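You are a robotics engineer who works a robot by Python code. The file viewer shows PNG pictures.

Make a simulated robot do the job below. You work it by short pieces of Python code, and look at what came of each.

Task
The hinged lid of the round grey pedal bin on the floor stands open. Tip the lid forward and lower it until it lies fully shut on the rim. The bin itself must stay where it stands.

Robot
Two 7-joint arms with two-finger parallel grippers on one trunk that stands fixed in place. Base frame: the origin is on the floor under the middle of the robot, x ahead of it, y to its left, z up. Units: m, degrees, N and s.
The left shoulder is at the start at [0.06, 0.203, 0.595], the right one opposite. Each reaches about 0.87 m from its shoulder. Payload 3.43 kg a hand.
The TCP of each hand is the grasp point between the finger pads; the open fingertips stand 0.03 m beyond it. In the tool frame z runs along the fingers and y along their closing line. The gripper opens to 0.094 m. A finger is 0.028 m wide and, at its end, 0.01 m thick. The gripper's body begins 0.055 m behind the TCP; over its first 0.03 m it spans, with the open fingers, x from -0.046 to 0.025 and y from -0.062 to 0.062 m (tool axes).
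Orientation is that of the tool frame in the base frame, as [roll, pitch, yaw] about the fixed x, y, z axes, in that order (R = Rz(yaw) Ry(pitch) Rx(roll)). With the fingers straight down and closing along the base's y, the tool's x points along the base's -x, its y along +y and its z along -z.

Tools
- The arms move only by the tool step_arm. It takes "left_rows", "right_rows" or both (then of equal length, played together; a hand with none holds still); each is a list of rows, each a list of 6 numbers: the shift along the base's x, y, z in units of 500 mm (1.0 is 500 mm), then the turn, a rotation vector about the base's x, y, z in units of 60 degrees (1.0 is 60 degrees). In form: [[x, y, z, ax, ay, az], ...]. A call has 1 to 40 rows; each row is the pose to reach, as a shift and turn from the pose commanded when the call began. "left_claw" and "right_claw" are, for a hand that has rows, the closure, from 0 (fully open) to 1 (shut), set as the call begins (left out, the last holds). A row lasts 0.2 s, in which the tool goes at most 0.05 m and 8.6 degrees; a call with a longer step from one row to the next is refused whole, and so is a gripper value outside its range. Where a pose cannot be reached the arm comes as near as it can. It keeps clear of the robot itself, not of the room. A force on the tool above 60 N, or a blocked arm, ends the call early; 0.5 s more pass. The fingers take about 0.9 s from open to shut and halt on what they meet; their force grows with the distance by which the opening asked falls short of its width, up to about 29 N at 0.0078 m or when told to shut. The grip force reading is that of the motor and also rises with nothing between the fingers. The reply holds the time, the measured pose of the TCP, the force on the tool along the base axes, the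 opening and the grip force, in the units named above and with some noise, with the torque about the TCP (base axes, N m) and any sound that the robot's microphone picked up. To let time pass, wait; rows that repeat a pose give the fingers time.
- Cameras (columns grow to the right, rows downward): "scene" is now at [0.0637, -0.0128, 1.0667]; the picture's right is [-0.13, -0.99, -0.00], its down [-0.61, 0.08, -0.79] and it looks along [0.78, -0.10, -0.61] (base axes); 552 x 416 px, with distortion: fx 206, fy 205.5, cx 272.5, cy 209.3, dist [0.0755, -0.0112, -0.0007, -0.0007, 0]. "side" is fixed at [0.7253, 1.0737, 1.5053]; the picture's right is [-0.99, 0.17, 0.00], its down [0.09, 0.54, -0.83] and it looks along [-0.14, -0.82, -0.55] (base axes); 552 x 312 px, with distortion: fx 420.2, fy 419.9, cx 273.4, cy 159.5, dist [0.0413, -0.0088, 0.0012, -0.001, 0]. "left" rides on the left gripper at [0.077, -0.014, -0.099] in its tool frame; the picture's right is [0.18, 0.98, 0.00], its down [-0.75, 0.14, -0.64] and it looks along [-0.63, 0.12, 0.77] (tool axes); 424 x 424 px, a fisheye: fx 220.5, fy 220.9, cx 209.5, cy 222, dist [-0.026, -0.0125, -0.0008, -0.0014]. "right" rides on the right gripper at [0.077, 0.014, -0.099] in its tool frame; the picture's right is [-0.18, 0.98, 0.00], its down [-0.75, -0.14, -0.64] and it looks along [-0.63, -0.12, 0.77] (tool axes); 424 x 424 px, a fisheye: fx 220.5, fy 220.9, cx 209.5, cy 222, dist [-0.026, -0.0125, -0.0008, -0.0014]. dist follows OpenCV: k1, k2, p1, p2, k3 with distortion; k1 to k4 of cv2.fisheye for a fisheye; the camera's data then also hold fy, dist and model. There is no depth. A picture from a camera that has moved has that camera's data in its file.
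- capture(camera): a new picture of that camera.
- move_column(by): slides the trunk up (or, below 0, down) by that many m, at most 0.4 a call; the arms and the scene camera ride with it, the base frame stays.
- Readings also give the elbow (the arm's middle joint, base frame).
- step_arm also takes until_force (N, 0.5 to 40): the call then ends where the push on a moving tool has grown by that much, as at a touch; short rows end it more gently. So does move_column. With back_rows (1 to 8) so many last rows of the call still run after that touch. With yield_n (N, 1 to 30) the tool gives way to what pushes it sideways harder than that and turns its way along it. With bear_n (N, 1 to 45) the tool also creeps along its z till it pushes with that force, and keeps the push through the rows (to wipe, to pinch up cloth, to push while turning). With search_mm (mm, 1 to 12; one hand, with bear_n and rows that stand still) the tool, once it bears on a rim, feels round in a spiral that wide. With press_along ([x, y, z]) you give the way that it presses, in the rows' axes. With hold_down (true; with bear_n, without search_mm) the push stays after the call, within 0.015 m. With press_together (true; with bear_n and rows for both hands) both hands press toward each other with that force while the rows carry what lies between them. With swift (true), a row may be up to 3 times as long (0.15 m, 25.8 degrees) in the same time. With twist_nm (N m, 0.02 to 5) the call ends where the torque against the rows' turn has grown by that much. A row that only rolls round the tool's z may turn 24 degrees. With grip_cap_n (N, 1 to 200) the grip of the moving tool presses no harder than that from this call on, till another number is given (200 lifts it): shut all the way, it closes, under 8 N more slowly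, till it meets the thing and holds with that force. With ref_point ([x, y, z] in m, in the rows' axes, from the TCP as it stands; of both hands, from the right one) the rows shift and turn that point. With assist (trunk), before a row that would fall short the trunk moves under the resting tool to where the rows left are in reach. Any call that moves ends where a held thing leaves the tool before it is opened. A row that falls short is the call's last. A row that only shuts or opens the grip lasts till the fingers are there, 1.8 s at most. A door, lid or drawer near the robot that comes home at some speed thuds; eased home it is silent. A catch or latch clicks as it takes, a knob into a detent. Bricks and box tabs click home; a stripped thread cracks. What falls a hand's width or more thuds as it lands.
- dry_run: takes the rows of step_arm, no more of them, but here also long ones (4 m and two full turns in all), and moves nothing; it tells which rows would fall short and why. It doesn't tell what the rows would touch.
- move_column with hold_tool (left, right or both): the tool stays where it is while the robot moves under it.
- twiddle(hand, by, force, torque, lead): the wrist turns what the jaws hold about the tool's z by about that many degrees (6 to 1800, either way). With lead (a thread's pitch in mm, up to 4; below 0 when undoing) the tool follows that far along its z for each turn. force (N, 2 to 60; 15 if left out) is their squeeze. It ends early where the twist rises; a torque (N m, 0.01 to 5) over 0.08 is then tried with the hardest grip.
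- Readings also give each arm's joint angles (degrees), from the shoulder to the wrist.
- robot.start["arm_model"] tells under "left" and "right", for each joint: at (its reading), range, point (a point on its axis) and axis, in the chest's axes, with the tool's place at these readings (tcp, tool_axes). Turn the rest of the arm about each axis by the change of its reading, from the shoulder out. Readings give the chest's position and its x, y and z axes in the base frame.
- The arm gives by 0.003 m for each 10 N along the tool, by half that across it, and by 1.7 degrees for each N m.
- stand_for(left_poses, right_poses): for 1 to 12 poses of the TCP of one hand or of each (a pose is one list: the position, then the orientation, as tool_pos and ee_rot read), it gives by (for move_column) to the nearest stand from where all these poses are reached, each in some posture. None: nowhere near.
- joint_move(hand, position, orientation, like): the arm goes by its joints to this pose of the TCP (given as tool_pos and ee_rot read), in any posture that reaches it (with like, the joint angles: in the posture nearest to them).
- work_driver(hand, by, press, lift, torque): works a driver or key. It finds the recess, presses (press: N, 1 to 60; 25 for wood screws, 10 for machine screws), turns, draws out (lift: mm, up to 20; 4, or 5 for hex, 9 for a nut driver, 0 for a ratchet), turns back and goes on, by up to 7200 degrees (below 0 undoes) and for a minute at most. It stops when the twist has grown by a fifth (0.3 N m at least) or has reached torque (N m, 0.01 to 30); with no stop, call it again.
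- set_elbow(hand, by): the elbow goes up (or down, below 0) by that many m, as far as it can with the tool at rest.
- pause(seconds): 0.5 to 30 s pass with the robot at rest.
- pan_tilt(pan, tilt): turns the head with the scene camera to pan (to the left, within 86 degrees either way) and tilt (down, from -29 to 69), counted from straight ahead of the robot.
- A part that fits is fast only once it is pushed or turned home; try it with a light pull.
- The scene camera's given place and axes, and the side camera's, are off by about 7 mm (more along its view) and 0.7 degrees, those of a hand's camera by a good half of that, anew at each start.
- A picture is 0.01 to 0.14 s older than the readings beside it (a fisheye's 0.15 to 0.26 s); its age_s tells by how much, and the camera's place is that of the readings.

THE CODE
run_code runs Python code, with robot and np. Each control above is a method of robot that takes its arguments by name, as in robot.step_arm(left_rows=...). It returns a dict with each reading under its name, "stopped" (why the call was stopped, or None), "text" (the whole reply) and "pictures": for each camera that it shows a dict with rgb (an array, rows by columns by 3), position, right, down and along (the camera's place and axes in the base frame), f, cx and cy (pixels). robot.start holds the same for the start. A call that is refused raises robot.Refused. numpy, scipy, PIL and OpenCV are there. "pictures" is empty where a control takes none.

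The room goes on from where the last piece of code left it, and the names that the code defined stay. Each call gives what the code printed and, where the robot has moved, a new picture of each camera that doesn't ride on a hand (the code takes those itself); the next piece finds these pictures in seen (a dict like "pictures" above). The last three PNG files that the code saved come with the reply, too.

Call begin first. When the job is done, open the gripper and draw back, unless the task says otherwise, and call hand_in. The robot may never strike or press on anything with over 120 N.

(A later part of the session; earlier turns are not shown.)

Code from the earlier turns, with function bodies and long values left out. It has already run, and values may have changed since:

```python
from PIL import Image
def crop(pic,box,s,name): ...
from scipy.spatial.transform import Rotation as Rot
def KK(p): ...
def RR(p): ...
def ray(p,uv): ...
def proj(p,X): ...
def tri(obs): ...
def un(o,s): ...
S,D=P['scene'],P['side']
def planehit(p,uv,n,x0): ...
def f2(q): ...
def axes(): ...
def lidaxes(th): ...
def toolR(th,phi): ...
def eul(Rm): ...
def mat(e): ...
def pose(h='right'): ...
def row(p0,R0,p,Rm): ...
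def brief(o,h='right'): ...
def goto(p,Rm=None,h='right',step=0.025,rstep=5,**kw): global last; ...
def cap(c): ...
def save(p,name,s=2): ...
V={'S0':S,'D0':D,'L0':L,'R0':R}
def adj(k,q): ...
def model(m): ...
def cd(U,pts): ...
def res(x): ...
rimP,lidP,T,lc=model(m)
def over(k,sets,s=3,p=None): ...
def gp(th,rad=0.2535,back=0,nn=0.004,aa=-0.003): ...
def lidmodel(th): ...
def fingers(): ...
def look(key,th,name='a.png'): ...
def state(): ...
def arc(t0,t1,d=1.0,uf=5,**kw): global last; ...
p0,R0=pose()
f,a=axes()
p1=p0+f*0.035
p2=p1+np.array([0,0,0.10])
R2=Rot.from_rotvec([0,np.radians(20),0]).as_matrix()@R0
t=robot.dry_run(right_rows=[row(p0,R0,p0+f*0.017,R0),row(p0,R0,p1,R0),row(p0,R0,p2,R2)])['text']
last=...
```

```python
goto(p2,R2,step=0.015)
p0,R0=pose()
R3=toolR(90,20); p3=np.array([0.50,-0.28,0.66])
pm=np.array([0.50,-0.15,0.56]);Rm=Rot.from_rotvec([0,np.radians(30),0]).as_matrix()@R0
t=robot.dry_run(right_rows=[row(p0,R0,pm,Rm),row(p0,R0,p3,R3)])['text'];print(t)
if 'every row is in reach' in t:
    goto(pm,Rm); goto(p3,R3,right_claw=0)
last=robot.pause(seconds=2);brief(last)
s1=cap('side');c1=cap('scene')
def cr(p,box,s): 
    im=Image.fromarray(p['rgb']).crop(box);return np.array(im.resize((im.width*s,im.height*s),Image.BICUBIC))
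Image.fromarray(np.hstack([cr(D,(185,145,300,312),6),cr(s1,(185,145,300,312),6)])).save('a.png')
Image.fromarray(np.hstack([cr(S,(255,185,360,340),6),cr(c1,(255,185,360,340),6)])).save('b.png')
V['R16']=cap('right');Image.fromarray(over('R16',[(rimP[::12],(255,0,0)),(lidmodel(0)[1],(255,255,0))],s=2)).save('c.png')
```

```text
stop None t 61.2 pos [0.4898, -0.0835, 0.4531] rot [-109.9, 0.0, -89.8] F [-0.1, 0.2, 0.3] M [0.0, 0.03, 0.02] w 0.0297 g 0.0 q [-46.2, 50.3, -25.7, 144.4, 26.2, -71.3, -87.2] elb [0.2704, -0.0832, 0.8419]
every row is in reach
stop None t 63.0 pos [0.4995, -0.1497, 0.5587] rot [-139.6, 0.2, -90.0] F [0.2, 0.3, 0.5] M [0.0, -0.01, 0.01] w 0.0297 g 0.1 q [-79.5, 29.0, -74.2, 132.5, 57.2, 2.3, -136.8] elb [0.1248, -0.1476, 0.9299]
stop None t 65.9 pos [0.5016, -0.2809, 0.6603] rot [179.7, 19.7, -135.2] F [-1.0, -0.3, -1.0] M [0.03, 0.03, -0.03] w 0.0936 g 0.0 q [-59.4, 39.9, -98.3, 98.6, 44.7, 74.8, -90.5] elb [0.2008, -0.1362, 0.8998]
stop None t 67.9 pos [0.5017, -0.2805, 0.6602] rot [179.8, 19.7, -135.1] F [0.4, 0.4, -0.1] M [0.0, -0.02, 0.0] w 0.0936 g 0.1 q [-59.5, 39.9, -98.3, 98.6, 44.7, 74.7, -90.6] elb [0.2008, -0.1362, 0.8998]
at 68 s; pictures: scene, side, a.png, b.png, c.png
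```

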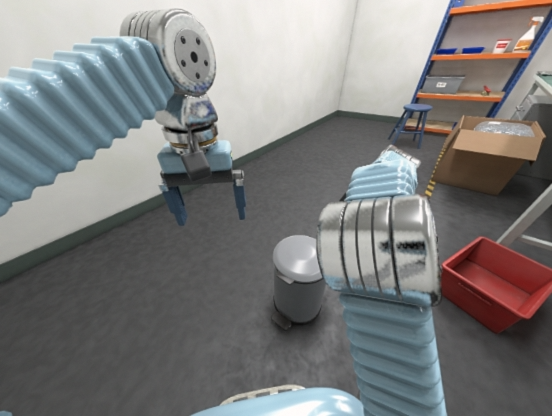

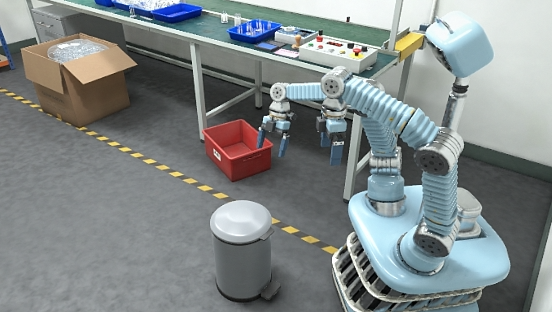

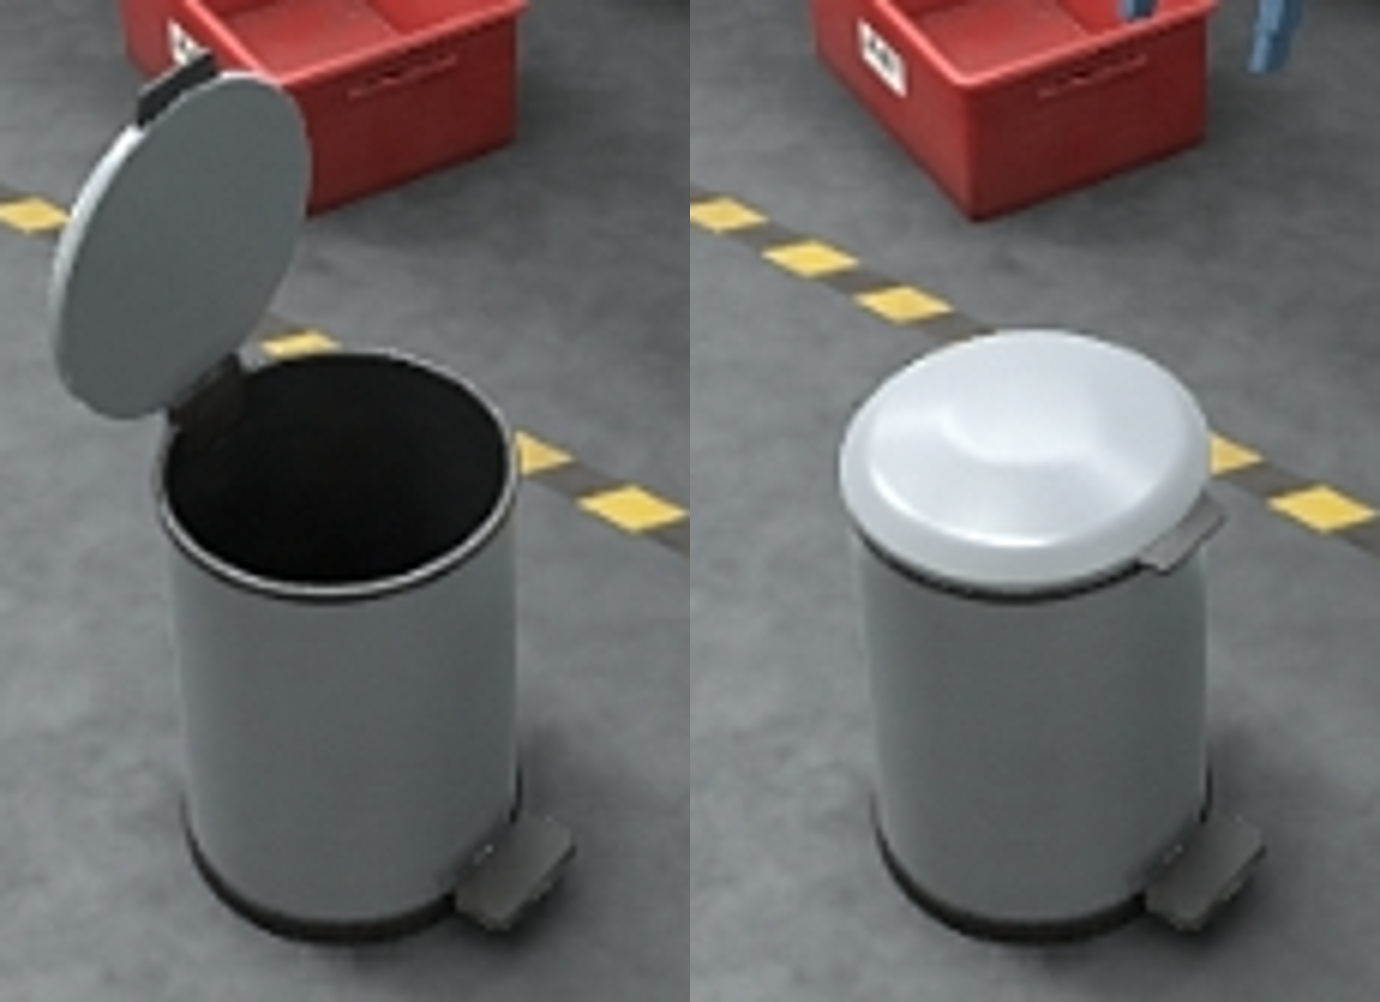

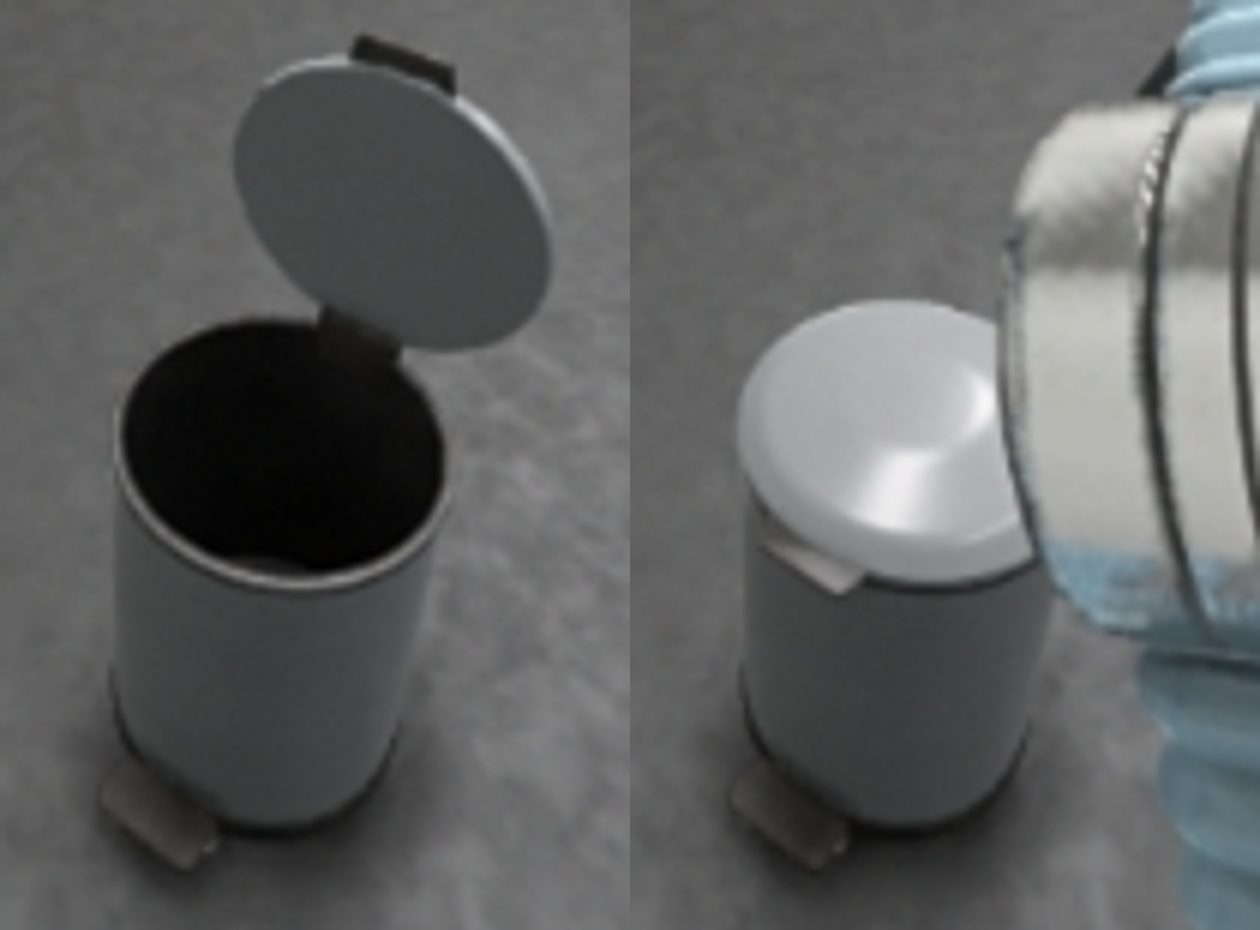

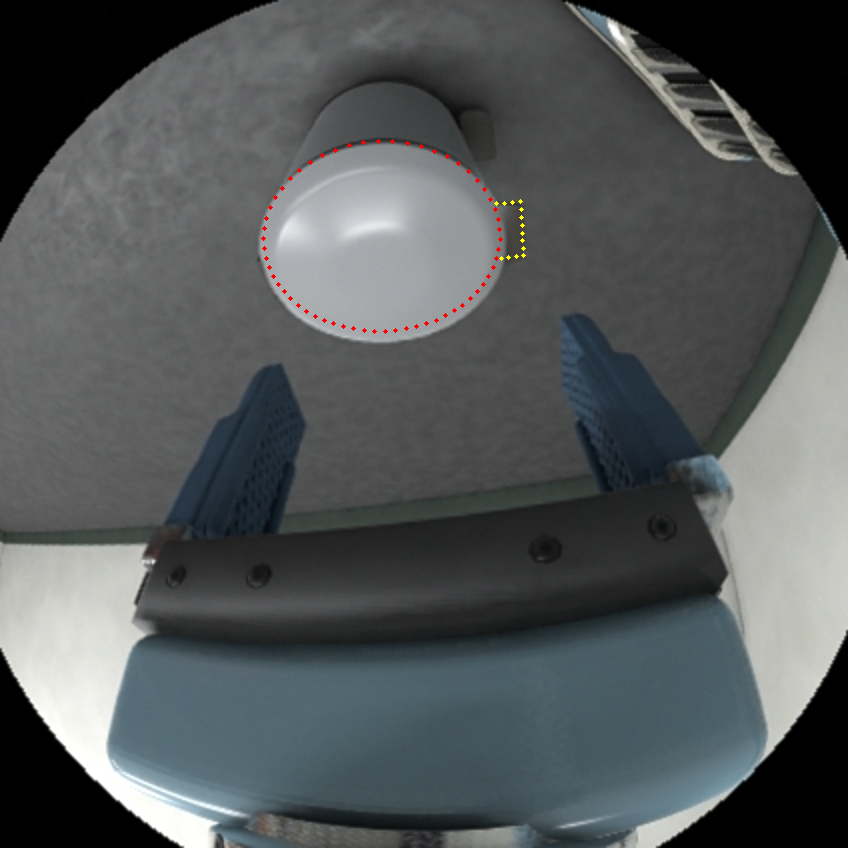

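Request:
hand_in()

```text
Handed in.
```

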